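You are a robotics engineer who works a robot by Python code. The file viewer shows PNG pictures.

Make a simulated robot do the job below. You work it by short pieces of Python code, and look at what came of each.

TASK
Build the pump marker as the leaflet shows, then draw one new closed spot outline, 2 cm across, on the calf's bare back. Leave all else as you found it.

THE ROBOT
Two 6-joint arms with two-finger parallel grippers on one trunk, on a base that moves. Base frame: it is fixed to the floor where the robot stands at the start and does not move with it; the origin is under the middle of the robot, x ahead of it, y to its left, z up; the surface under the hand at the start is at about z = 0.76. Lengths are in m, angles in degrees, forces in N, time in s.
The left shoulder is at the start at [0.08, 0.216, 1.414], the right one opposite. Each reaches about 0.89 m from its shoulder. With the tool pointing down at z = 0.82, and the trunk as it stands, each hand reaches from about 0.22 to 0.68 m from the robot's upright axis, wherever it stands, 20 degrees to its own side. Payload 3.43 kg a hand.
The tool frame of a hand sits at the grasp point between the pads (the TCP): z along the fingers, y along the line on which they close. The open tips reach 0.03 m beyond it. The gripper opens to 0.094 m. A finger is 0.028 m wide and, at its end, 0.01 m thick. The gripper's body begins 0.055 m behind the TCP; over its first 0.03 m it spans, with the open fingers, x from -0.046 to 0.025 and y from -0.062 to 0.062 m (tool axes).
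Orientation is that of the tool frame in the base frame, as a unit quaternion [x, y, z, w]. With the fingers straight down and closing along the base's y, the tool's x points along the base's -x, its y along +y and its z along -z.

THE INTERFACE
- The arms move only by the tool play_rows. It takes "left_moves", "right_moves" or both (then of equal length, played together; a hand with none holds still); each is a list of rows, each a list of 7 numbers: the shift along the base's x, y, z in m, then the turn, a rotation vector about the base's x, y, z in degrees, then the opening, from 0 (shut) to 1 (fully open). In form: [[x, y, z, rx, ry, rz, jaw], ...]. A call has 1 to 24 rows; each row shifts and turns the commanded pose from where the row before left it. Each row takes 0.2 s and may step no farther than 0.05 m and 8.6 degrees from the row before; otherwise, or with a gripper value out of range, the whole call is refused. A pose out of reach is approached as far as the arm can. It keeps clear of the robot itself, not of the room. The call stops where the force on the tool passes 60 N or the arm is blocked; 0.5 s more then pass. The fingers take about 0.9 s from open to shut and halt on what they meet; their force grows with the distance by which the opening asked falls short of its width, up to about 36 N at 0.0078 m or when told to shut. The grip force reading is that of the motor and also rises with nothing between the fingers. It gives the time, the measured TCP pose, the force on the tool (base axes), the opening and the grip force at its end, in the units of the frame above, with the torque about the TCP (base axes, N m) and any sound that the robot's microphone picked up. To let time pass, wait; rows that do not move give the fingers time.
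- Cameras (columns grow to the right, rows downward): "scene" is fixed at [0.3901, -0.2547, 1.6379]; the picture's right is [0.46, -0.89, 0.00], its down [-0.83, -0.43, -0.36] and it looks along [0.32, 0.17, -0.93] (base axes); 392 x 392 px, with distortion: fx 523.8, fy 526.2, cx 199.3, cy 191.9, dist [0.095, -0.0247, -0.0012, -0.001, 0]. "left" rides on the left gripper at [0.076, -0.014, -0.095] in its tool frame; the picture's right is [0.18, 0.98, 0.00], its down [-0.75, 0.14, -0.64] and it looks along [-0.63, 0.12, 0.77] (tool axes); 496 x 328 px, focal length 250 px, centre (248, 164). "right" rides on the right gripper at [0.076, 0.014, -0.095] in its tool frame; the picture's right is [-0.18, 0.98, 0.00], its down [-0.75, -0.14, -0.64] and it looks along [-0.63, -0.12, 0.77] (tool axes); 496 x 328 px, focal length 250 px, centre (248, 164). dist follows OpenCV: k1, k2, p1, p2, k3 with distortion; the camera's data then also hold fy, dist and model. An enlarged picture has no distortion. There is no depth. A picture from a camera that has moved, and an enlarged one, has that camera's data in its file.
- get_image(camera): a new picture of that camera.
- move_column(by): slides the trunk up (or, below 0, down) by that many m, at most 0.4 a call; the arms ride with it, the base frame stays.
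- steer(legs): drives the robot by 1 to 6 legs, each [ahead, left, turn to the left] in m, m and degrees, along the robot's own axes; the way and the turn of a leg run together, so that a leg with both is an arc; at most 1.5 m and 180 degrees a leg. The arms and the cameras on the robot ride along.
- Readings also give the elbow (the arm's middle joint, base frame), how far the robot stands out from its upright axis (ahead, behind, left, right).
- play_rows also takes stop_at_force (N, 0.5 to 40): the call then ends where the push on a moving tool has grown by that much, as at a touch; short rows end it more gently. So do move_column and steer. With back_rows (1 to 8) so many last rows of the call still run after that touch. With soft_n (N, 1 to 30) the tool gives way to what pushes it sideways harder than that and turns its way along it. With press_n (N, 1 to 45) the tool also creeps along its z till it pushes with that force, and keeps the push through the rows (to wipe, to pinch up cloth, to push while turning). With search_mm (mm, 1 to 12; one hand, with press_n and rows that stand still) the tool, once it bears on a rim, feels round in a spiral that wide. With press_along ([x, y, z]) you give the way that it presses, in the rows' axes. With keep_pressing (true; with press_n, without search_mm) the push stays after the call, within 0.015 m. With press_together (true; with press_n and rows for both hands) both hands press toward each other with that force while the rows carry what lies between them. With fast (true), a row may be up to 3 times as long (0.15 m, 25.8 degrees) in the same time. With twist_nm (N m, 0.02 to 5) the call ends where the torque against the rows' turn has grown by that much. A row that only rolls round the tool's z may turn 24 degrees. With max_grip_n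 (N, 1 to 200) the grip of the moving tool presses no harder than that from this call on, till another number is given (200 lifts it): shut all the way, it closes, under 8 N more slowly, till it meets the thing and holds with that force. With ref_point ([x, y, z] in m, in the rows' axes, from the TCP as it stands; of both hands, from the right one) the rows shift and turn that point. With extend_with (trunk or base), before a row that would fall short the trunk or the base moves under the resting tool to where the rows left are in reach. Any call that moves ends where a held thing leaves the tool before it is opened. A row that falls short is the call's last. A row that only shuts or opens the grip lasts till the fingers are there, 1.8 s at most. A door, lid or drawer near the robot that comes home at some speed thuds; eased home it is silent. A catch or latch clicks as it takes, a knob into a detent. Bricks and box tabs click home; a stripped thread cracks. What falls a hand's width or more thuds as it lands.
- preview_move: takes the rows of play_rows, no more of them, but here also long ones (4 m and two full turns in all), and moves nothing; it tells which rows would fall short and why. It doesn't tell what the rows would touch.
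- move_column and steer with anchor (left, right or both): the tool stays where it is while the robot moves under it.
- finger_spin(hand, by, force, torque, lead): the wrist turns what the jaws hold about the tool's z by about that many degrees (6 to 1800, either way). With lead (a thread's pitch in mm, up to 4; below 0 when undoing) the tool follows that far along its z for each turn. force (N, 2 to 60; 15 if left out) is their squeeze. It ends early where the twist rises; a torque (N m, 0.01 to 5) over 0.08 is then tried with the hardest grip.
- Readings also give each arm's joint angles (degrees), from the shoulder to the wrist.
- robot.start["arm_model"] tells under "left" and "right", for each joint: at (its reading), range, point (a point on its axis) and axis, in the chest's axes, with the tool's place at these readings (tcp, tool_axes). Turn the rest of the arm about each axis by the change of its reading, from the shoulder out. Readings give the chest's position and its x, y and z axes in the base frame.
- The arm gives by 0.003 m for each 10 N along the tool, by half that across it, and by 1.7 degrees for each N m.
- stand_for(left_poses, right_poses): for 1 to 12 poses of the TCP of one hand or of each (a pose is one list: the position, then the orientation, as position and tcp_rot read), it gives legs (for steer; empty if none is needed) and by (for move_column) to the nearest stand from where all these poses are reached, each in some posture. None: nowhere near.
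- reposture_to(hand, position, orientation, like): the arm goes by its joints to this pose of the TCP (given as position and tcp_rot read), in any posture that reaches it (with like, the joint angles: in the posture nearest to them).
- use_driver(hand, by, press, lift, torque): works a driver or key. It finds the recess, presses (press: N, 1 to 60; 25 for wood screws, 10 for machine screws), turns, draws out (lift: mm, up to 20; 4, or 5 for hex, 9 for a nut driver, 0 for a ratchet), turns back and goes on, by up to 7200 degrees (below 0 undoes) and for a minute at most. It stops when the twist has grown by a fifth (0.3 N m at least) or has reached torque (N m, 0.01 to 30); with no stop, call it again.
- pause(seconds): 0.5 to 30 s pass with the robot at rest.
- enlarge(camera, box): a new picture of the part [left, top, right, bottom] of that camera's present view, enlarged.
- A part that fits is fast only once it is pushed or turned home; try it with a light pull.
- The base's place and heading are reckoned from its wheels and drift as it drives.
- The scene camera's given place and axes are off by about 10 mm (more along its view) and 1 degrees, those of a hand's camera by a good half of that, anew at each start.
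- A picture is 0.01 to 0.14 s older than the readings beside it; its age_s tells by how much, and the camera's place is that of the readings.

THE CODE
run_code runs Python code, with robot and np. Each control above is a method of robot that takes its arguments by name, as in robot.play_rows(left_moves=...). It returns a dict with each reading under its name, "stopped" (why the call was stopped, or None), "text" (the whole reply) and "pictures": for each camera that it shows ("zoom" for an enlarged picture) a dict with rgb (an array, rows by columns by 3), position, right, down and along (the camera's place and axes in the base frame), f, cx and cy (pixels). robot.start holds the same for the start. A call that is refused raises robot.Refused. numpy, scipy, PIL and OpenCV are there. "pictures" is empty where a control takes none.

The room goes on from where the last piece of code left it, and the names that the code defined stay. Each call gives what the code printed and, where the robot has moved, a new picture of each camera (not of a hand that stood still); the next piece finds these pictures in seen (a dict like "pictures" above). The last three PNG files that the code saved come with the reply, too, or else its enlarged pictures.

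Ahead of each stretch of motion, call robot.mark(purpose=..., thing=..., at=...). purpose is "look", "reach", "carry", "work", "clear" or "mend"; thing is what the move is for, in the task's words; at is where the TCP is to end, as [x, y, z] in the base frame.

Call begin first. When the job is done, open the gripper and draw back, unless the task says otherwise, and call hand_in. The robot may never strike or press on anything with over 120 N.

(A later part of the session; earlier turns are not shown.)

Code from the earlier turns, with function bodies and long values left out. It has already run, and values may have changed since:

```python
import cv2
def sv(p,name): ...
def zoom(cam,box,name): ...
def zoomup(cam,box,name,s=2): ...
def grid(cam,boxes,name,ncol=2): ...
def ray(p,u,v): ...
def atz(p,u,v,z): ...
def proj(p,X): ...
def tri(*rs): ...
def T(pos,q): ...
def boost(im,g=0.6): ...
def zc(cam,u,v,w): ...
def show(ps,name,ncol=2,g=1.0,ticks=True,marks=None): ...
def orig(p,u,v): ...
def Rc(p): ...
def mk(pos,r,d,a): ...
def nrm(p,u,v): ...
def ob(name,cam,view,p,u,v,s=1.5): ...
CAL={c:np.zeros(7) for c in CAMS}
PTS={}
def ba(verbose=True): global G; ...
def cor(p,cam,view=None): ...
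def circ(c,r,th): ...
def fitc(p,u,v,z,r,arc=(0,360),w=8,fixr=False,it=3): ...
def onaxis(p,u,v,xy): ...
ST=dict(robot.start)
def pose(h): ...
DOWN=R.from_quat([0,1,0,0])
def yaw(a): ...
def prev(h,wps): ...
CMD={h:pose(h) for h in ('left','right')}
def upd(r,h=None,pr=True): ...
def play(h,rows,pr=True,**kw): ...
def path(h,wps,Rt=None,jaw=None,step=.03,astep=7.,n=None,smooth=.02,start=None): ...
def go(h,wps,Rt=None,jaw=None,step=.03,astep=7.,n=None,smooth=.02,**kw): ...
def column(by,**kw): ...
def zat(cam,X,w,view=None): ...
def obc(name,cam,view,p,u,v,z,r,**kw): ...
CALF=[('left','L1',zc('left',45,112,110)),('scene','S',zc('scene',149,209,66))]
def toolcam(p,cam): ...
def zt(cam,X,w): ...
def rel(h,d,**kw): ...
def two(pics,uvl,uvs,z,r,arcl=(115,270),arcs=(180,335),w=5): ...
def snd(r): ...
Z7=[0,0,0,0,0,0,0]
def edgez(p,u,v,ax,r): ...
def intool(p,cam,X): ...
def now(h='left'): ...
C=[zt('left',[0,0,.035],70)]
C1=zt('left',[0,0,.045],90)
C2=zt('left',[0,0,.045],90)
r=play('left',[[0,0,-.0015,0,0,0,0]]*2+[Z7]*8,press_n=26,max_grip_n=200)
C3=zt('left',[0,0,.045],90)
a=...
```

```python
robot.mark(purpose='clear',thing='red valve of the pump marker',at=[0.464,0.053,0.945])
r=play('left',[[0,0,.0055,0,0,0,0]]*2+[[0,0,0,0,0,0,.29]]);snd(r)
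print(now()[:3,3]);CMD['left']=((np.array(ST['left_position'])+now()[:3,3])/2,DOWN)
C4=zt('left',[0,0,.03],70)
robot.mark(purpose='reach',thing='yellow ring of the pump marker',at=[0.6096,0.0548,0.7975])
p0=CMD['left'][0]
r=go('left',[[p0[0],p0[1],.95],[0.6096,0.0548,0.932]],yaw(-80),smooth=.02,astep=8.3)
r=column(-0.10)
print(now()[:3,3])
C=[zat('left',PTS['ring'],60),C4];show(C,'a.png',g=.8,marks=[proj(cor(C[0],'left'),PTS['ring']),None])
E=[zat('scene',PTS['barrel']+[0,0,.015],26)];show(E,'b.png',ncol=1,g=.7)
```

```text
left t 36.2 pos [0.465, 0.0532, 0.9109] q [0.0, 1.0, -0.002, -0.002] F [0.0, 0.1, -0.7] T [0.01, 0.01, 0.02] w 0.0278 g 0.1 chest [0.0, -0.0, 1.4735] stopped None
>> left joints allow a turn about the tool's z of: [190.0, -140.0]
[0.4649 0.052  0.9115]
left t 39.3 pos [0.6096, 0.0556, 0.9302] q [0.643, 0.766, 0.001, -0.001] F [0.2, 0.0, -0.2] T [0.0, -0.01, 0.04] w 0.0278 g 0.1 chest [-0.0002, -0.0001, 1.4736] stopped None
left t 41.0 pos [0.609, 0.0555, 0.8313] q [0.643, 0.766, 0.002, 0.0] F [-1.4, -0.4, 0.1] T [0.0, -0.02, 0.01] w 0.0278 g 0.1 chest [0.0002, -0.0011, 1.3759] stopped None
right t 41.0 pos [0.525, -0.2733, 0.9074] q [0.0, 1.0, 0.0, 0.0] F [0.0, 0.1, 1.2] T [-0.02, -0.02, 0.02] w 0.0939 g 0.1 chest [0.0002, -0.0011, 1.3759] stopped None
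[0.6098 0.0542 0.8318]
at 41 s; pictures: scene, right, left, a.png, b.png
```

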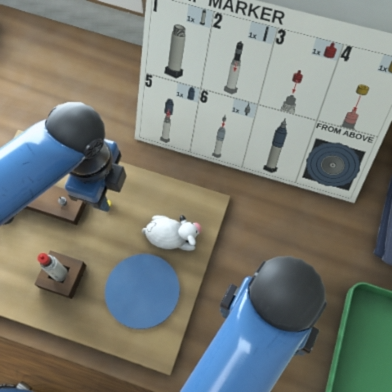

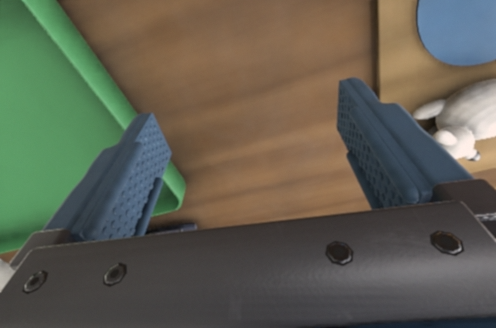

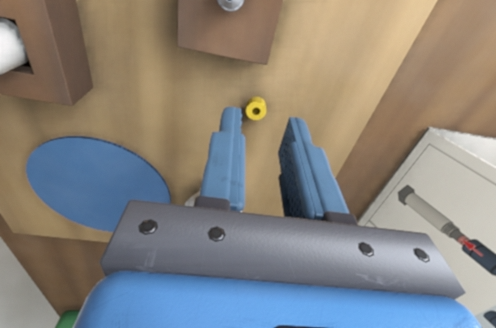

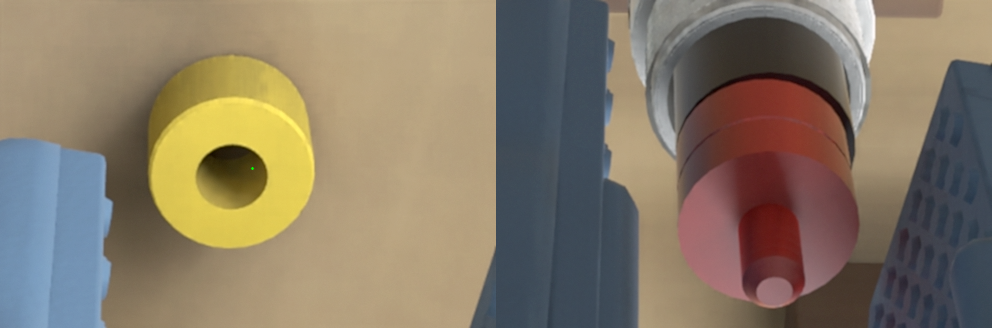

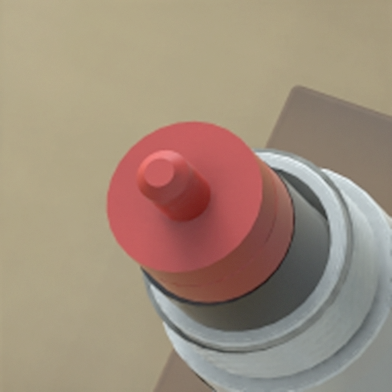

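```python
print(r['text'])
K=[zc('scene',170,233,66),CALF[1][2],zc('scene',150,215,130),zc('right',450,120,110)]
show(K,'a.png')
```

```text
time_s: 41.0
left_position: [0.609, 0.0555, 0.8313]
left_tcp_rot: [0.643, 0.766, 0.002, 0.0]
left_contact_force: [-1.4, -0.4, 0.1]
left_wrist_torque: [0.0, -0.02, 0.01]
left_width: 0.0278
left_grip_force: 0.1
left_joint angles: [-16.9, 35.1, 0.0, 50.2, -0.1, -85.2, -63.0]
left_elbow: [0.3095, 0.1468, 1.1017]
right_position: [0.525, -0.2733, 0.9074]
right_tcp_rot: [0.0, 1.0, 0.0, 0.0]
right_contact_force: [0.0, 0.1, 1.2]
right_wrist_torque: [-0.02, -0.02, 0.02]
right_width: 0.0939
right_grip_force: 0.1
right_joint angles: [7.4, 16.3, 0.0, 93.9, 0.0, -110.3, -7.4]
right_elbow: [0.2158, -0.2317, 1.0377]
trunk travel left (down, up): [-0.706, 0.134]
robot x, y, heading: [-0.0002, -0.0003, -0.0]
stands out: [0.66, 0.332, 0.304, 0.335]
chest position: [0.0002, -0.0011, 1.3759]
chest axes: [[1.0, 0.0, 0.0], [0.0, 1.0, 0.0], [0.0, 0.0, 1.0]]
at 41 s; pictures: a.png
```

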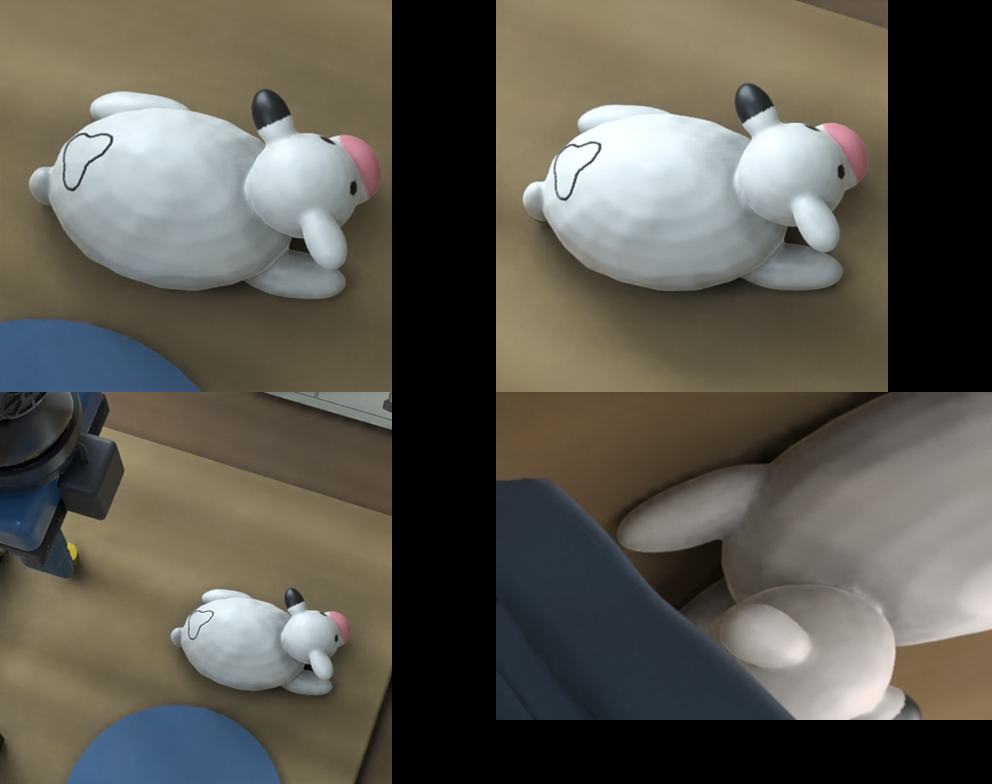

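```python
print('calf shift',atz(cor(K[0],'scene'),87,158,.80)-atz(cor(K[1],'scene'),80,167,.80),atz(cor(K[0],'scene'),353,187,.815)-atz(cor(K[1],'scene'),345,171,.815))
obc('ring','left','L5',C[0],232,177,.7749,.003)
ba(False);print(PTS['ring'],PTS['barrel'],PTS['collar'],PTS['red'],CAL['left'])
p=cor(C[0],'left','L5');c=fitc(p,232,177,PTS['ring'][2],.003);print(c[0],c[1]);co=fitc(p,232,173,PTS['ring'][2]-.0005,.007,w=5);print(co[0],co[1],'bottom',edgez(p,228,55,c[0],co[1]))
v=intool(C[0],'left',atz(cor(C[0],'left'),232,177,.7745));print(v)
d=yaw(-80).apply(v-np.array([0,.0006,.0235]));print(d)
r=rel('left',d,n=5,stop_at_force=4)
print(now()[:3,3])
C=[zt('left',[0,0,.025],70)];show(C,'a.png',ncol=1,g=.8,marks=[proj(toolcam(C[0],'left'),[0,0.0006,.0235])])
```

```text
calf shift [-0.0175 -0.0541  0.    ] [-0.0241 -0.0558  0.    ]
ring [0.6082 0.0534 0.7749] 0.0061 (0.14, 48) [231.1766 177.0357]
[0.6079 0.0546 0.7768] [0.4641 0.0532 0.8699] [0.5069 0.1993 0.8229] [0.4045 0.171  0.7783] [-0.0082 -0.0006 -0.0108  0.0024  0.0016  0.0059 -0.0006]
[0.6079 0.0546 0.7768] 0.003024784279264511
[0.6079 0.0546 0.7763] 0.007055404562819645 bottom [0.6053 0.0612 0.7682]
[-0.0004 -0.0017  0.0573]
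[-0.0022 -0.0008 -0.0338]
left t 42.7 pos [0.6072, 0.0542, 0.7996] q [0.643, 0.766, 0.001, -0.001] F [0.0, 1.1, 1.8] T [-0.03, 0.01, 0.0] w 0.0278 g 0.1 chest [-0.0, -0.0011, 1.376] stopped None
[0.607  0.0533 0.7993]
at 43 s; pictures: scene, left, a.png
```

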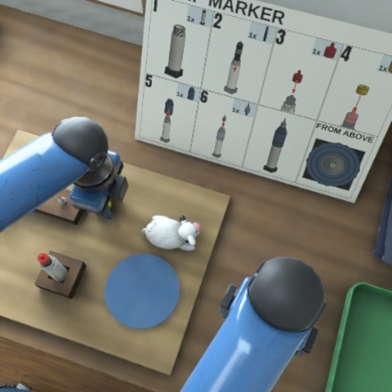

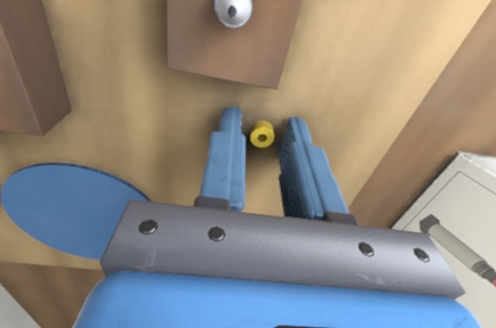

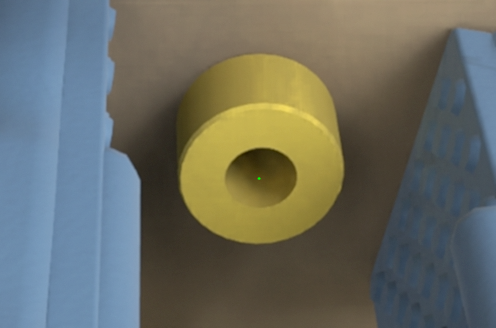

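```python
r=play('left',[Z7],max_grip_n=14)
C=[zt('left',[0,0,.025],70)];pt=toolcam(C[0],'left')
f=fitc(pt,260,178,.0235,.00303,w=10);print(f[0],f[1],f[3])
ps=cor(E[0],'scene');zv=PTS['barrel'][2]+.021
t=fitc(ps,184,197,zv,.0076,w=5);print('valve top',t[0],t[1],onaxis(ps,160,170,t[0]))
robot.mark(purpose='carry',thing='yellow ring of the pump marker',at=[0.464,0.053,0.922])
if 0.010<ST['left_width']<0.015:
    column(0.07)
    RB=np.array([f[0][0],f[0][1],.032]);tg=np.array([0.4642,0.0530,.8995+.007])-yaw(-80).apply(RB);print(tg)
    p0=CMD['left'][0]
    r=go('left',[[0.54,0.054,0.955],tg+[0,0,.016],tg],smooth=.04)
    print(now()[:3,3])
    C=[zt('left',[0,0,.035],70),C[0]];pt=toolcam(C[0],'left');show(C,'a.png',g=.8,marks=[proj(pt,circ(RB+[0,0,.016],.0076,np.radians(np.arange(0,360,20)))),f[2]])
```

```text
left t 45.0 pos [0.6077, 0.0539, 0.7996] q [0.643, 0.766, 0.0, -0.001] F [0.4, 0.2, 4.1] T [0.04, 0.03, 0.01] w 0.0134 g 11.1 chest [-0.0003, -0.0012, 1.3759] stopped None
[0.0001 0.0004 0.0235] 0.0030737631876161945 (0.38, 38)
valve top [0.4633 0.0526 0.8909] 0.00751995669127904 [0.4635 0.0526 0.8998]
left t 46.4 pos [0.6048, 0.0545, 0.866] q [0.643, 0.766, 0.0, -0.001] F [0.4, -0.4, 0.4] T [0.0, 0.03, -0.01] w 0.0132 g 13.8 chest [-0.0006, -0.0001, 1.4442] stopped None
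right t 46.4 pos [0.5233, -0.2726, 0.9761] q [0.0, 1.0, 0.0, -0.001] F [0.2, -0.7, -0.7] T [-0.01, 0.03, 0.0] w 0.0939 g 0.1 chest [-0.0006, -0.0001, 1.4442] stopped None
[0.4638 0.0528 0.9385]
left t 48.8 pos [0.4638, 0.0535, 0.9379] q [0.643, 0.766, 0.0, -0.001] F [0.5, -0.8, -0.2] T [-0.01, 0.0, 0.02] w 0.0132 g 14.1 chest [-0.0002, -0.0001, 1.4442] stopped None
[0.4647 0.0528 0.938 ]
at 49 s; pictures: scene, right, left, a.png
```

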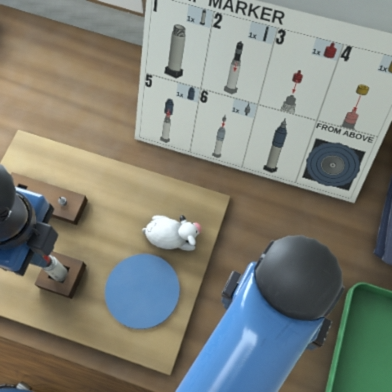

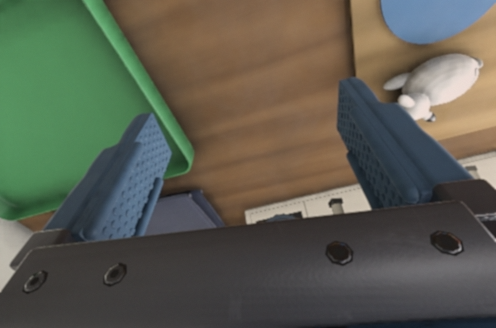

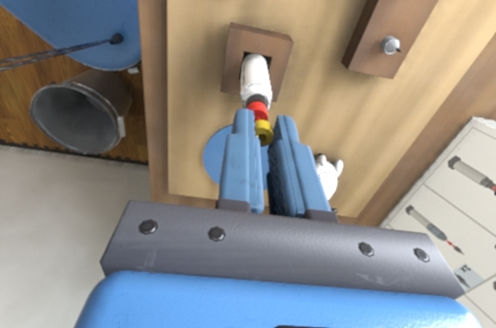

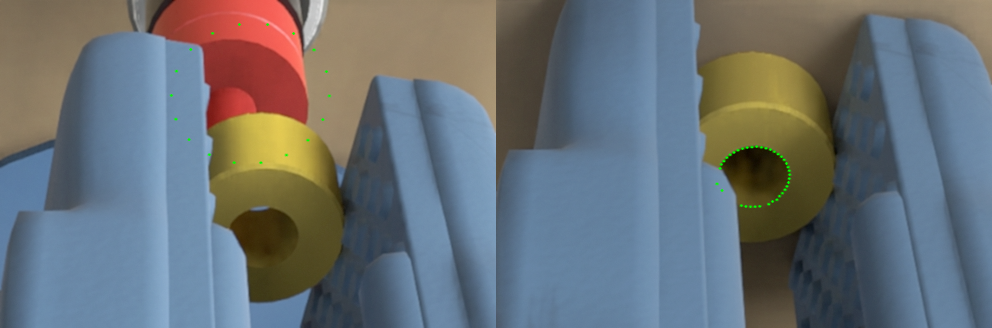

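```python
CALF2=[('scene','S',zc('scene',170,233,66)),('right','R2',zc('right',435,88,120))]
f1=fitc(pt,228,112,.048,.0076,arc=(-20,95),w=6,fixr=True);f1b=fitc(pt,228,112,.048,.0076,arc=(-20,95),w=6)
f2=fitc(pt,263,237,.0235,.00303,arc=(-30,170),w=6)
f3=fitc(pt,228,112,.048,.0026,arc=(-50,80),w=5)
for f in (f1,f1b,f2,f3):print(f[0],round(f[1],5),f[3])
E=zat('scene',[.464,.053,.9],30)
show([C[0],E],'a.png',g=.7,marks=[np.r_[f1[2],f2[2],f3[2]],None])
```

```text
[-0.0019 -0.0012  0.048 ] 0.0076 (0.23, 47)
[-0.002  -0.0013  0.048 ] 0.0077 (0.17, 47)
[0.0001 0.0004 0.0235] 0.00306 (0.25, 41)
[-0.002  -0.0013  0.048 ] 0.00268 (0.18, 45)
at 49 s; pictures: a.png
```

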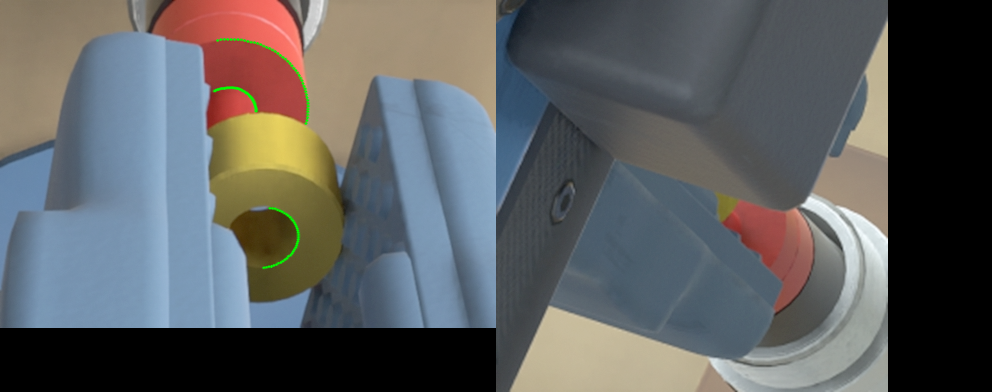

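```python
r=rel('left',yaw(-80).apply([-.0018,-.0017,.005]),n=3)
print(now()[:3,3])
C=[zt('left',[0,0,.035],70)];pt=toolcam(C[0],'left')
f1=fitc(pt,*proj(pt,[0,.0004,.0426]),.0426,.00768,arc=(-40,75),w=12,fixr=True);print(f1[0],f1[3])
show(C+C,'a.png',g=.8,marks=[proj(pt,circ([0.0001,.0004,.0426],.00768,np.radians(np.arange(0,360,20)))),f1[2]])
```

```text
left t 49.8 pos [0.4631, 0.0519, 0.9335] q [0.643, 0.766, 0.0, -0.001] F [0.8, 0.3, -0.6] T [0.03, 0.0, 0.02] w 0.0132 g 14.1 chest [-0.0005, -0.0001, 1.4442] stopped None
[0.4643 0.0517 0.9314]
[0.     0.0004 0.0426] (0.17, 48)
at 50 s; pictures: scene, left, a.png
```

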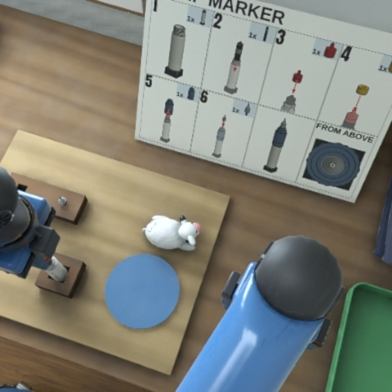

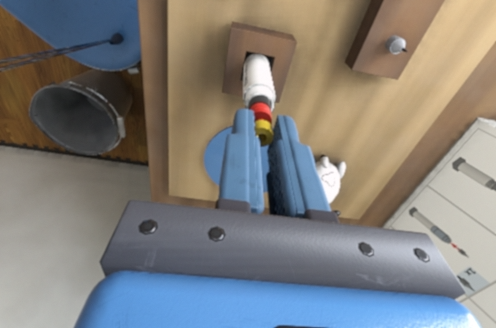

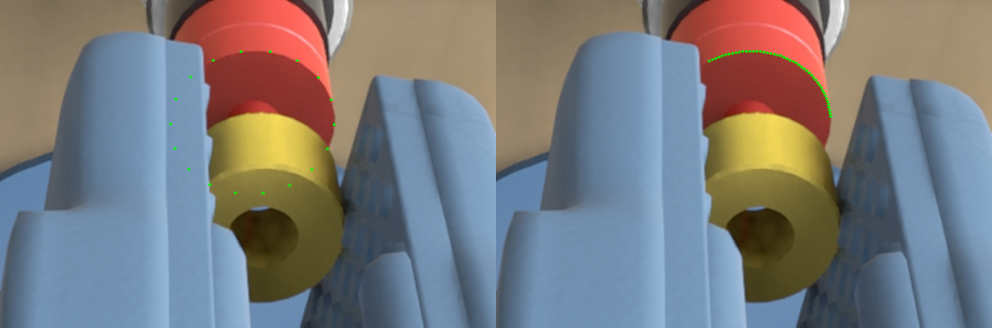

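```python
r=play('left',[[0,0,-.0013,0,0,0,0]]*11,stop_at_force=6);snd(r)
print(now()[:3,3])
C=[zt('left',[0,0,.033],70)];show(C,'a.png',ncol=1,g=.7)
```

```text
left t 52.6 pos [0.4622, 0.0503, 0.9235] q [0.643, 0.766, 0.0, -0.001] F [0.6, -0.3, 2.2] T [0.03, -0.01, 0.02] w 0.0132 g 13.3 chest [-0.0005, -0.0001, 1.4442] stopped stopped in row 11 (left hand): the force on the tool changed by as much as was asked; the commanded pose now lies on the row's line, as far along as the tool got
>> left joints allow a turn about the tool's z of: [110.0, -220.0]
>> stopped in row 11 (left hand): the force on the tool changed by as much as was asked; the commanded pose now lies on the row's line, as far along as the tool got
[0.4639 0.0501 0.9239]
at 53 s; pictures: scene, left, a.png
```

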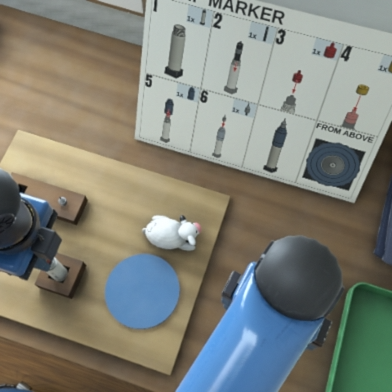

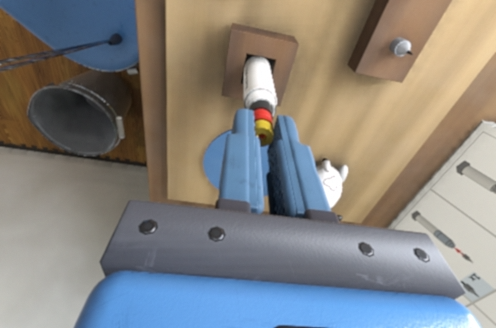

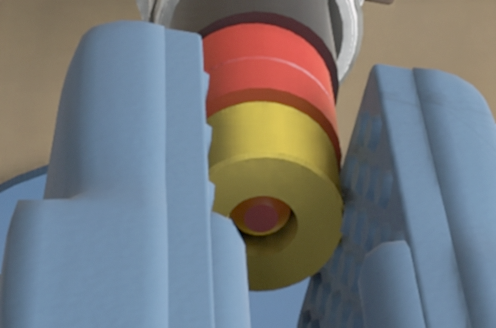

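```python
robot.mark(purpose='clear',thing='yellow ring of the pump marker',at=[0.463,0.051,0.95])
r=play('left',[[0,0,.0005,0,0,0,.26]]);snd(r)
C=[C[0],zt('left',[0,0,.033],70)];show(C,'a.png',g=.7)
```

```text
left t 53.3 pos [0.4614, 0.0522, 0.9227] q [0.643, 0.766, 0.0, -0.001] F [0.1, -0.4, 0.5] T [-0.01, 0.04, 0.03] w 0.0242 g 0.1 chest [-0.0005, -0.0001, 1.4442] stopped None
>> left joints allow a turn about the tool's z of: [110.0, -220.0]
at 53 s; pictures: scene, left, a.png
```

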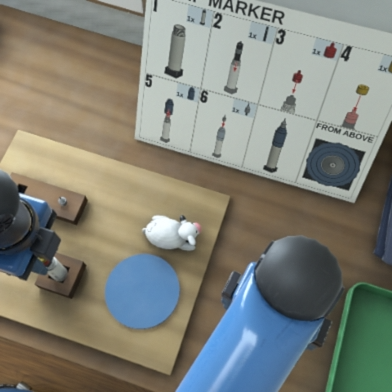

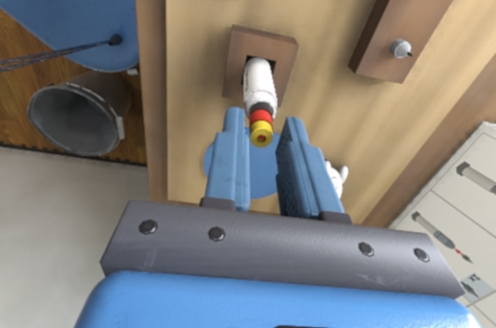

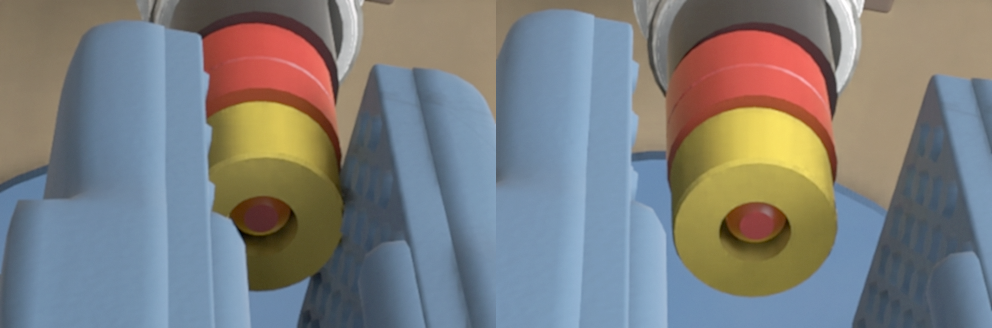

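```python
C=[zt('left',[0,0,.0305],44),zat('scene',[.463,.051,.895],24),zt('left',[0,0,.045],44)]
pt=toolcam(C[0],'left');show(C,'a.png',g=.7)
print(proj(pt,[0,0,.0235]))
```

```text
[258.9045 239.194 ]
at 53 s; pictures: a.png
```

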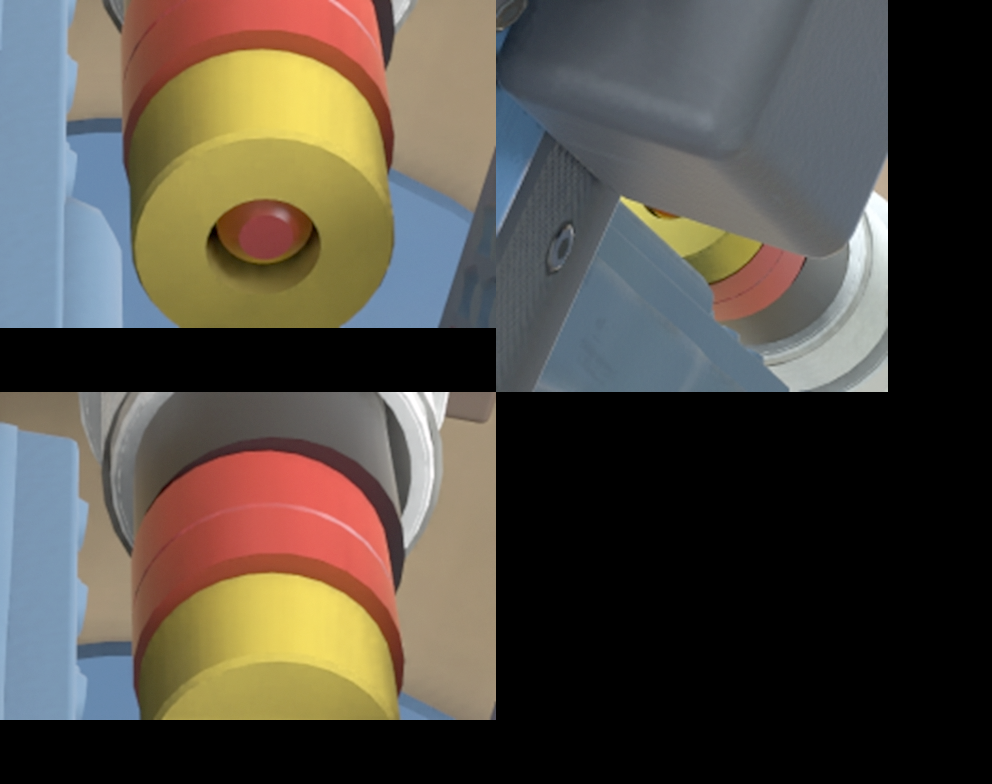

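```python
CMD['left']=((np.array(ST['left_position'])+now()[:3,3])/2,yaw(-80))
robot.mark(purpose='reach',thing='blue collar of the pump marker',at=[0.5073,0.1995,0.816])
p0=CMD['left'][0]
r=go('left',[[p0[0],p0[1],.955],[0.5,0.175,0.925],[0.5073,0.199,0.865]],yaw(10),jaw=.5,smooth=.025,astep=8.3)
print(now()[:3,3]);snd(r)
C=[zat('left',PTS['collar']-[0,0,.012],90)]
E=zat('scene',PTS['barrel']+[0,0,.015],26);show(C+[E],'a.png',g=.8,marks=[proj(cor(C[0],'left'),PTS['collar']),None])
```

```text
left t 56.8 pos [0.5065, 0.198, 0.8648] q [-0.088, 0.996, 0.0, -0.001] F [0.0, -0.9, 0.0] T [-0.01, 0.0, 0.01] w 0.0462 g 0.1 chest [-0.0004, 0.0001, 1.4443] stopped None
[0.5065 0.1976 0.8648]
>> left joints allow a turn about the tool's z of: [180.0, -160.0]
at 57 s; pictures: scene, left, a.png
```

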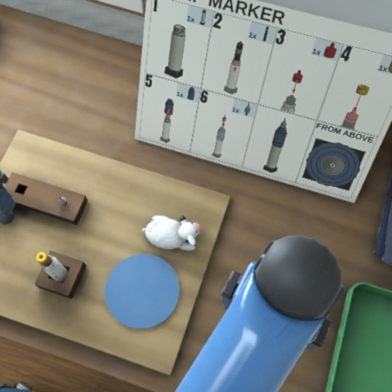

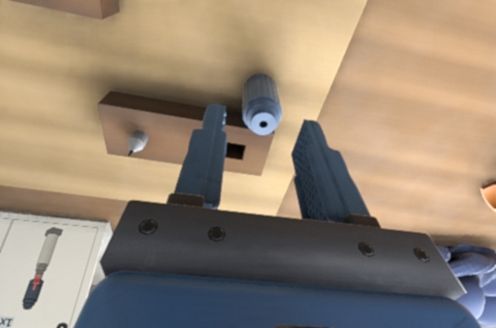

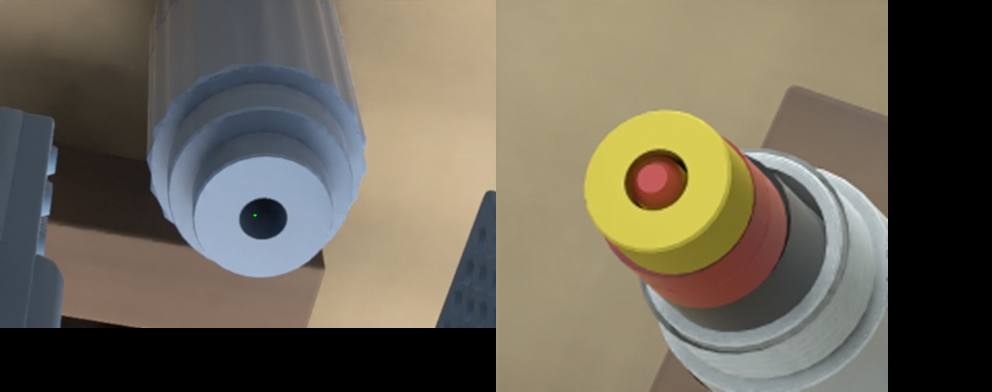

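```python
obc('collar','left','L6',C[0],263,218,.8229,.0029)
Cn=zat('left',PTS['nibrim'],56);pn=cor(Cn,'left');obc('nibrim','left','L6',Cn,*proj(pn,PTS['nibrim']),PTS['nibrim'][2],.0063,w=12)
pt=toolcam(C[0],'left');f=fitc(pt,263,216,.0419,.0084,w=6);print(f[0],f[1],f[3])
d=yaw(10).apply(f[0]-np.array([0,.0005,-.003]));print(d)
r=rel('left',d,n=5)
print(now()[:3,3])
C=[zt('left',[0,0,.005],100),Cn];pt=toolcam(C[0],'left');f=fitc(pt,*proj(pt,[0,.0005,-.003]),-.003,.0084,w=12);print(f[0],f[1],f[3])
show(C,'a.png',g=.8,marks=[f[2],proj(pn,PTS['nibrim'])])
```

```text
collar [0.5071 0.2005 0.8229] 0.0057 (0.12, 48) [262.7009 218.5494]
nibrim [0.5706 0.1169 0.8026] 0.0125 (0.23, 37) [262.3523 171.9567]
[-0.0011  0.0028  0.0419] 0.00837291432633082 (0.43, 43)
[ 0.0007  0.0024 -0.0449]
left t 58.1 pos [0.5062, 0.2013, 0.8188] q [-0.087, 0.996, 0.0, -0.001] F [-0.1, -0.3, 0.6] T [0.01, 0.0, -0.01] w 0.0462 g 0.0 chest [-0.0004, -0.0, 1.4442] stopped None
[0.5084 0.1999 0.8188]
[-0.0002  0.0003 -0.003 ] 0.00843227654434362 (0.4, 44)
at 58 s; pictures: scene, left, a.png
```

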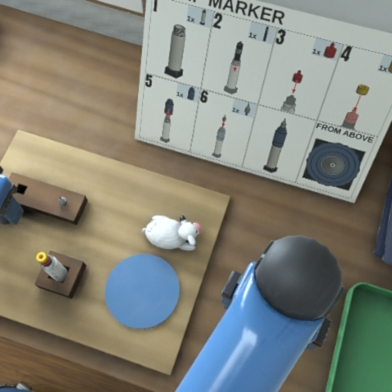

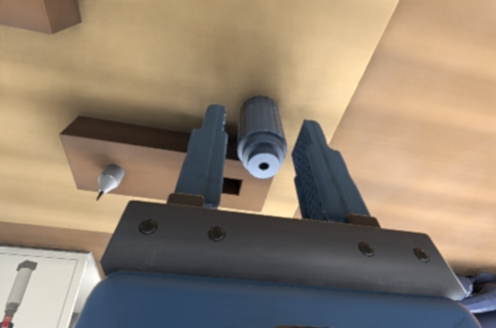

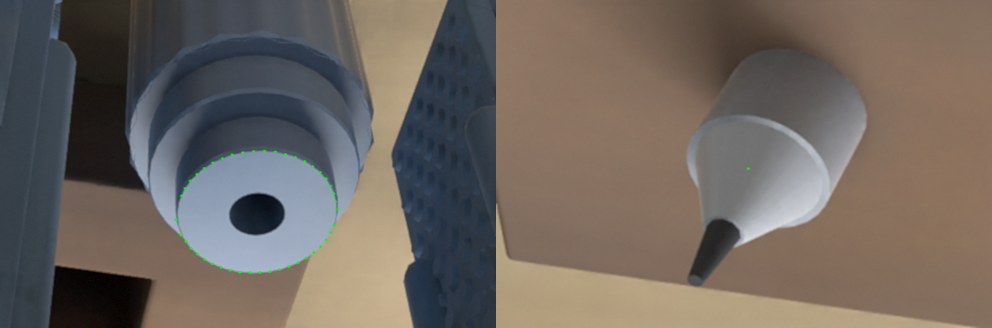

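```python
r=play('left',[Z7],max_grip_n=24)
robot.mark(purpose='carry',thing='blue collar of the pump marker',at=[0.4635,0.052,0.92])
if 0.022<ST['left_width']<0.03:
    p0=CMD['left'][0];tg=np.array([0.4636,0.0518,0.960])
    r=go('left',[p0+[0,0,.07],[0.48,0.105,0.975],tg+[0,0,.018],tg],smooth=.035)
    print(now()[:3,3])
    C=[zt('left',[0,0,.055],100),zt('left',[0,0,.005],100),zat('scene',[.4635,.052,.895],36)];pt=toolcam(C[0],'left')
    th=np.radians(np.arange(0,360,15))
    show(C,'a.png',g=.7,marks=[proj(pt,np.r_[circ([0,.0005,.0523],.0138,th),circ([0,.0005,.103],.012,th)]),proj(toolcam(C[1],'left'),[0,.0005,-.0037]),None])
```

```text
left t 59.7 pos [0.5062, 0.2008, 0.8191] q [-0.087, 0.996, 0.0, 0.0] F [0.1, 0.2, 1.1] T [-0.02, -0.02, -0.02] w 0.0269 g 21.4 chest [-0.0006, -0.0, 1.4443] stopped None
left t 62.6 pos [0.4626, 0.0519, 0.9607] q [-0.087, 0.996, 0.0, 0.0] F [0.5, 0.3, -0.2] T [-0.01, 0.01, 0.02] w 0.0269 g 21.5 chest [-0.0004, 0.0002, 1.4443] stopped None
[0.4629 0.0507 0.96  ]
at 63 s; pictures: scene, left, a.png
```

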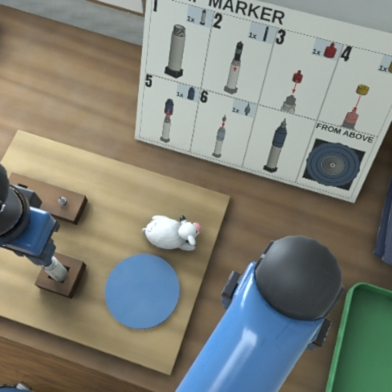

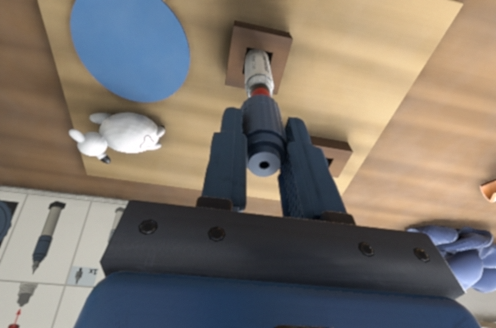

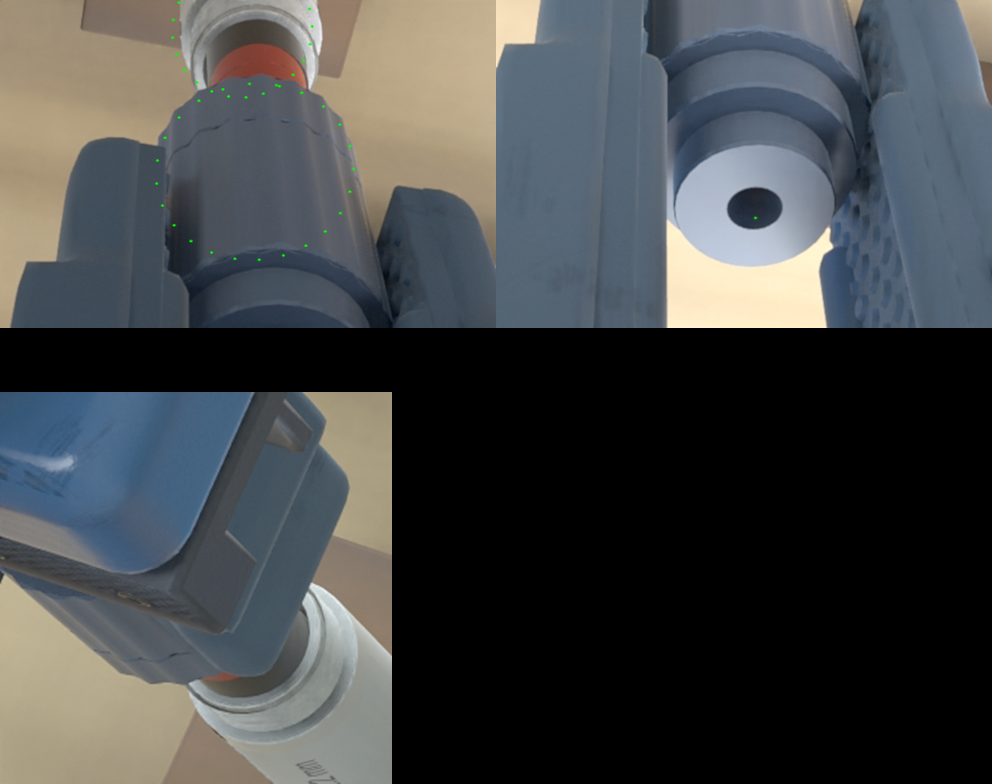

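```python
CALF2.append(('left','L7',zc('left',118,135,120)))
pt1=toolcam(C[1],'left');ft=fitc(pt1,258,206,-.0034,.0084,w=5);print(ft[0],ft[1],ft[3])
Cb=zt('left',[0,0,.085],60);pb=toolcam(Cb,'left')
c0=atz(pt,256,63,.0905)
f1=fitc(pb,*proj(pb,c0),.0905,.0085,arc=(-70,85),w=6);print('rim',f1[0],f1[1],f1[3])
f2=fitc(pb,*proj(pb,f1[0]-[0,0,.0098]),.0807,.0076,arc=(-55,65),w=8,fixr=True);print('valve bottom',f2[0],f2[1],f2[3])
f3=fitc(pt,*proj(pt,[.001,.0005,.0526]),.0526,.0138,arc=(-75,85),w=6,fixr=True);print('collar bottom',f3[0],f3[1],f3[3])
show([Cb,C[0]],'a.png',g=.7,marks=[np.r_[f1[2],f2[2]],f3[2]])
```

```text
[ 0.001   0.0002 -0.0034] 0.008320376827591024 (0.21, 43)
rim [0.0008 0.0025 0.0905] 0.008395297745153647 (0.6, 31)
valve bottom [-0.      0.0022  0.0807] 0.0076 (0.23, 48)
collar bottom [0.0009 0.0001 0.0526] 0.0138 (0.78, 38)
at 63 s; pictures: a.png
```

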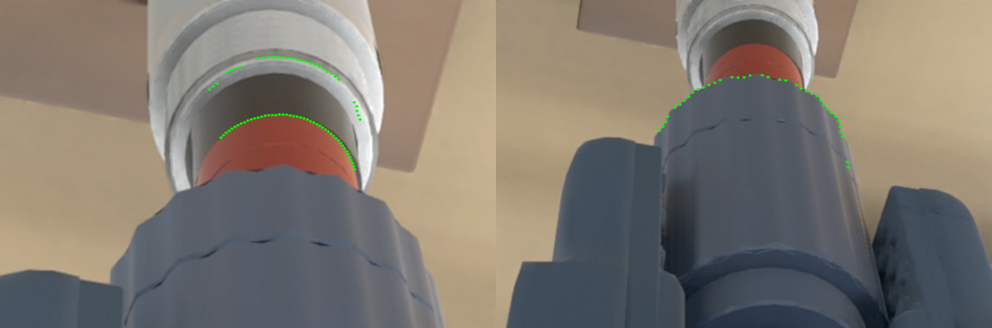

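```python
f1=fitc(pb,272,152,.0905,.0085,arc=(-70,85),w=5);print('rim',f1[0],f1[1],f1[3])
off=(f1[0]+f2[0])/2-f3[0];print(off);d=yaw(10).apply([off[0],off[1],0])
r=play('left',[[d[0]*.6,d[1]*.6,-.003,0,0,0,0],[d[0]*.4,d[1]*.4,-.004,0,0,0,0]]+[[0,0,-.0035,0,0,0,0]]*6,stop_at_force=3);snd(r)
print(now()[:3,3])
Cb=zt('left',[0,0,.068],70);pb=toolcam(Cb,'left');E=zat('scene',[.4635,.052,.87],36)
show([Cb,E],'a.png',g=.7,marks=[proj(pb,circ([f3[0][0],f3[0][1],.0625+.0125],.012,th)),None])
```

```text
rim [-0.0009  0.0024  0.0905] 0.008518506909281886 (0.3, 46)
[-0.0014  0.0021  0.033 ]
left t 64.5 pos [0.4625, 0.0532, 0.9313] q [-0.087, 0.996, 0.0, -0.001] F [0.2, 0.1, 0.3] T [0.0, 0.01, -0.02] w 0.0269 g 21.2 chest [-0.0004, -0.0, 1.4442] stopped None
>> left joints allow a turn about the tool's z of: [200.0, -140.0]
[0.4638 0.0542 0.9321]
at 65 s; pictures: scene, left, a.png
```

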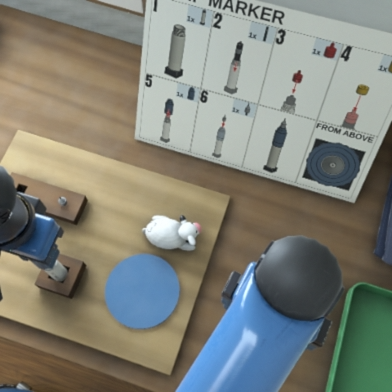

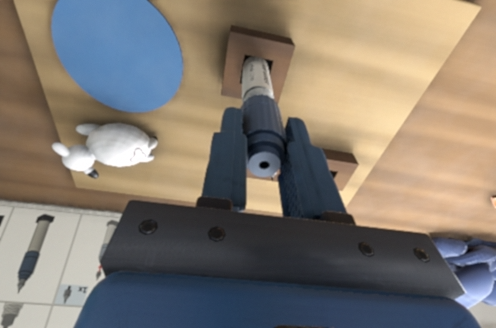

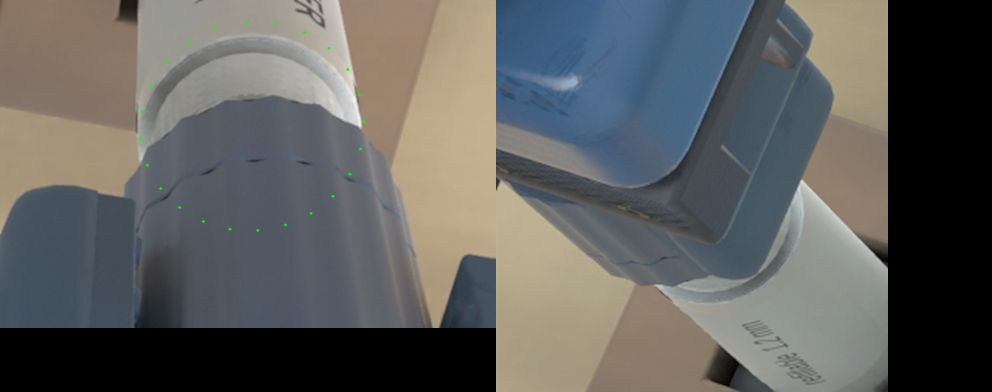

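```python
pold=toolcam(zt('left',[0,0,.085],60),'left')
print('old neck base near edge',atz(pold,268,19,.1025),'old inner',atz(pold,272,74,.0905))
print('new neck base near edge',atz(pb,252,53,.0745))
f=fitc(pb,250,141,.0745,.0102,arc=(-60,70),w=4);print(f[0],f[1],f[3])
g_=fitc(pb,250,141,.0745,.0118,arc=(-70,80),w=4);print(g_[0],g_[1],g_[3])
h_=fitc(pb,*proj(pb,f3[0]),.0526,.0138,arc=(-75,85),w=6,fixr=True);print(h_[0],h_[3])
show([Cb],'a.png',ncol=1,g=.7,marks=[np.r_[f[2],g_[2],h_[2]]])
```

```text
old neck base near edge [0.0081 0.0006 0.1025] old inner [0.0073 0.0007 0.0905]
new neck base near edge [ 0.0095 -0.0017  0.0745]
[-0.0008  0.0002  0.0745] 0.010577364945971456 (0.22, 45)
[-0.0007  0.0003  0.0745] 0.01215564324435676 (0.48, 39)
[0.0009 0.0002 0.0526] (0.74, 31)
at 65 s; pictures: a.png
```

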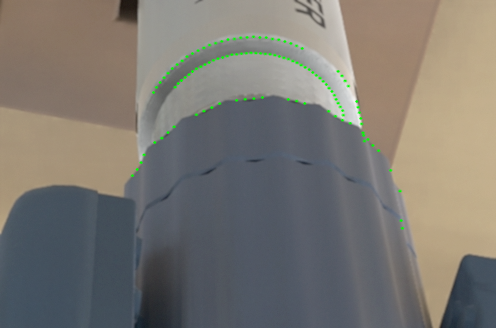

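```python
r=play('left',[[.0005,.0001,-.002,0,0,0,0]]+[[0,0,-.0016,0,0,0,0]]*13,stop_at_force=3);snd(r)
print(now()[:3,3])
Cb=zt('left',[0,0,.068],70);pb=toolcam(Cb,'left');E0=zat('scene',[.4635,.052,.80],70)
show([Cb,E0],'a.png',g=.7)
```

```text
left t 67.1 pos [0.4634, 0.0537, 0.9163] q [-0.087, 0.996, 0.0, 0.0] F [0.1, 0.8, 1.8] T [0.02, -0.04, -0.04] w 0.0269 g 21.6 chest [-0.0005, -0.0, 1.4442] stopped stopped in row 11 (left hand): the force on the tool changed by as much as was asked; the commanded pose now lies on the row's line, as far along as the tool got
>> left joints allow a turn about the tool's z of: [200.0, -140.0]
>> stopped in row 11 (left hand): the force on the tool changed by as much as was asked; the commanded pose now lies on the row's line, as far along as the tool got
[0.4642 0.0539 0.9177]
at 67 s; pictures: scene, left, a.png
```

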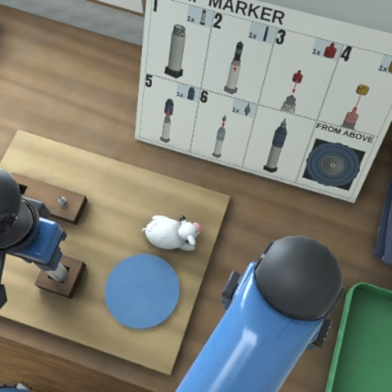

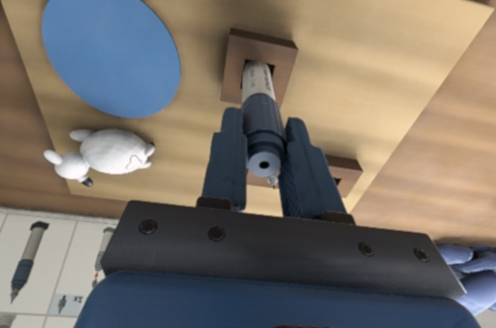

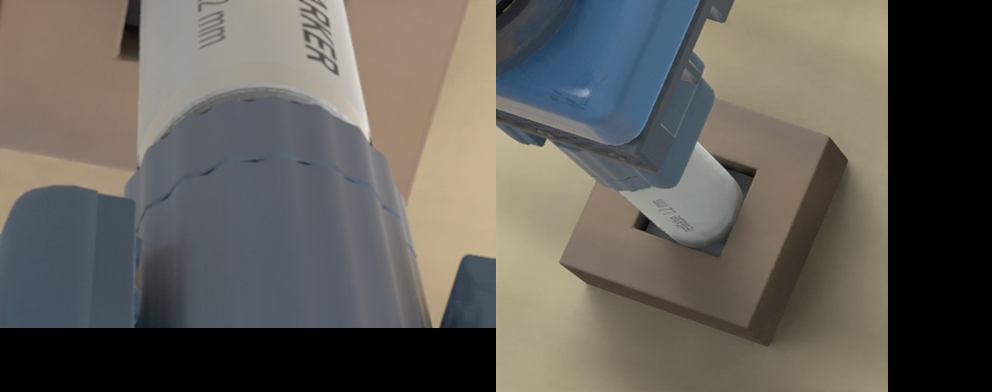

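```python
robot.mark(purpose='work',thing='blue collar of the pump marker',at=[0.4638,0.0537,0.911])
r=play('left',[[0,0,0,0,0,-12,0]]*8,press_n=4,twist_nm=0.15);snd(r)
print(now()[:3,3])
Cb=zt('left',[0,0,.068],70);E=zat('scene',[.4635,.052,.80],70)
show([Cb,E],'a.png',g=.7)
```

```text
left t 69.2 pos [0.4639, 0.0534, 0.9166] q [0.683, 0.731, -0.002, -0.002] F [-0.4, 0.0, 3.0] T [0.03, 0.08, 0.05] w 0.0269 g 20.9 chest [-0.0009, -0.0001, 1.4443] stopped None
>> left joints allow a turn about the tool's z of: [110.0, -230.0]
[0.4648 0.0529 0.916 ]
at 69 s; pictures: scene, left, a.png
```

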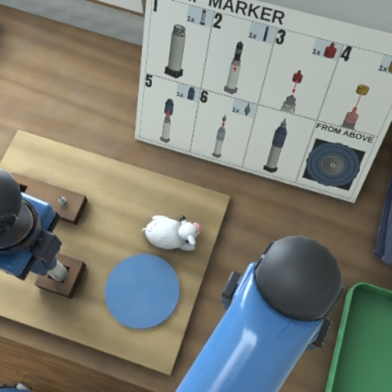

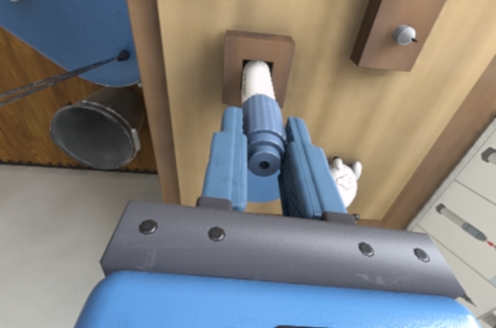

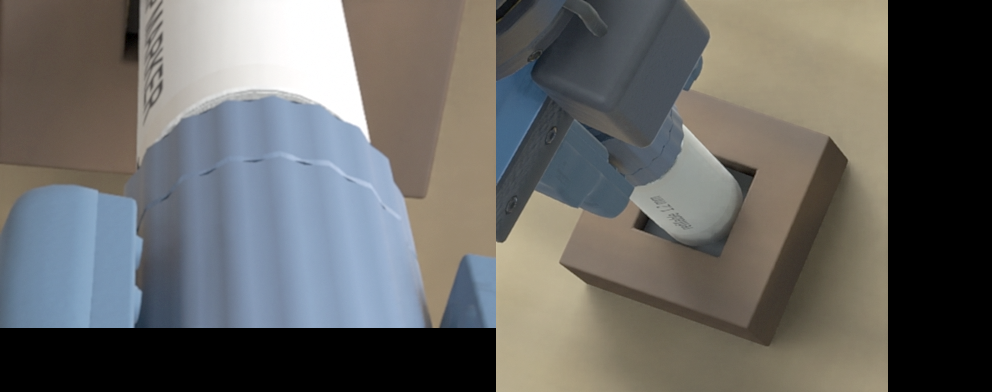

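```python
r=play('left',[[0,0,0,0,0,-16,0]]*6,press_n=4,twist_nm=0.15);snd(r)
print(now()[:3,3])
Cb0=zt('left',[0,0,.068],70);E1=zat('scene',[.4635,.052,.85],50)
if not r['stopped']:
    r=robot.finger_spin(hand='left',by=540,force=20,torque=0.15,lead=2.0);upd(r,'left');snd(r)
    print(now()[:3,3])
Cb=zt('left',[0,0,.068],70);E=zat('scene',[.4635,.052,.80],70)
show([Cb0,E1,Cb,E],'a.png',g=.7)
```

```text
left t 70.8 pos [0.4623, 0.0539, 0.9162] q [1.0, -0.017, -0.002, -0.003] F [-2.1, 1.3, 3.7] T [0.17, 0.21, 0.02] w 0.0269 g 20.9 chest [-0.0001, -0.0004, 1.4442] stopped None
>> left joints allow a turn about the tool's z of: [10.0, -330.0]
[0.4639 0.0531 0.9168]
left t 100.8 pos [0.4636, 0.0553, 0.9137] q [0.02, 1.0, -0.001, 0.0] F [-0.3, -0.1, 0.1] T [0.0, -0.05, -0.02] w 0.0417 g 0.0 chest [0.0003, -0.0013, 1.4439] stopped None
>> fingers rolled: 540.0
>> strokes: 5
[0.4656 0.053  0.9131]
at 101 s; pictures: scene, left, a.png
```

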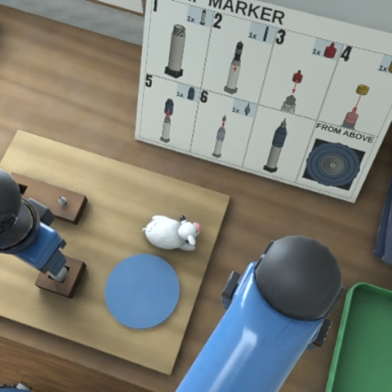

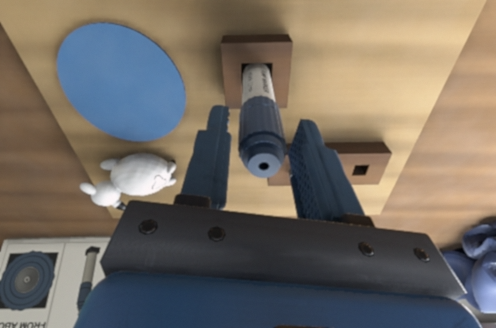

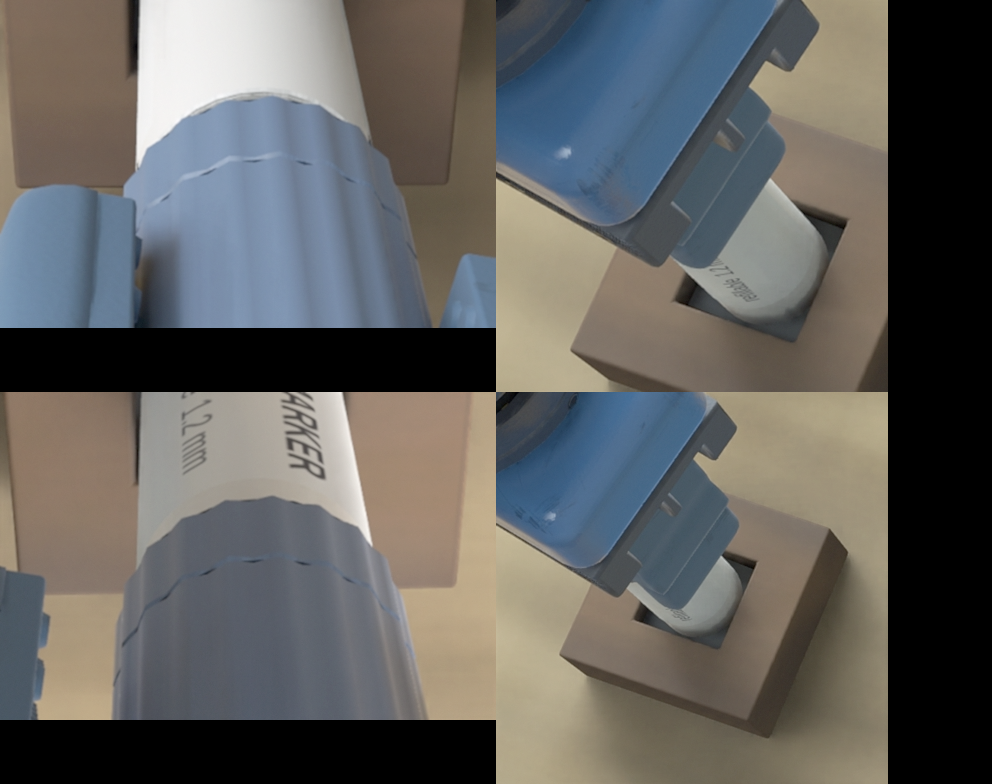

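```python
r=robot.finger_spin(hand='left',by=720,force=20,torque=0.2,lead=2.0);upd(r,'left');snd(r)
print(now()[:3,3])
Cb2=zt('left',[0,0,.068],70);E=zat('scene',[.4635,.052,.80],70);Ct=zt('left',[0,0,.005],100)
show([Cb,Cb2,Ct,E],'a.png',g=.7)
```

```text
left t 118.8 pos [0.4635, 0.0546, 0.9111] q [0.843, 0.539, -0.003, 0.001] F [0.1, 0.2, -0.1] T [0.02, 0.02, -0.02] w 0.0416 g 0.0 chest [0.0004, -0.0014, 1.4438] stopped the twist at the wrist rose to the torque asked for
>> fingers rolled: 351.0
>> strokes: 4
>> stopped: the twist at the wrist rose to the torque asked for
[0.4637 0.0549 0.9101]
at 119 s; pictures: scene, left, a.png
```

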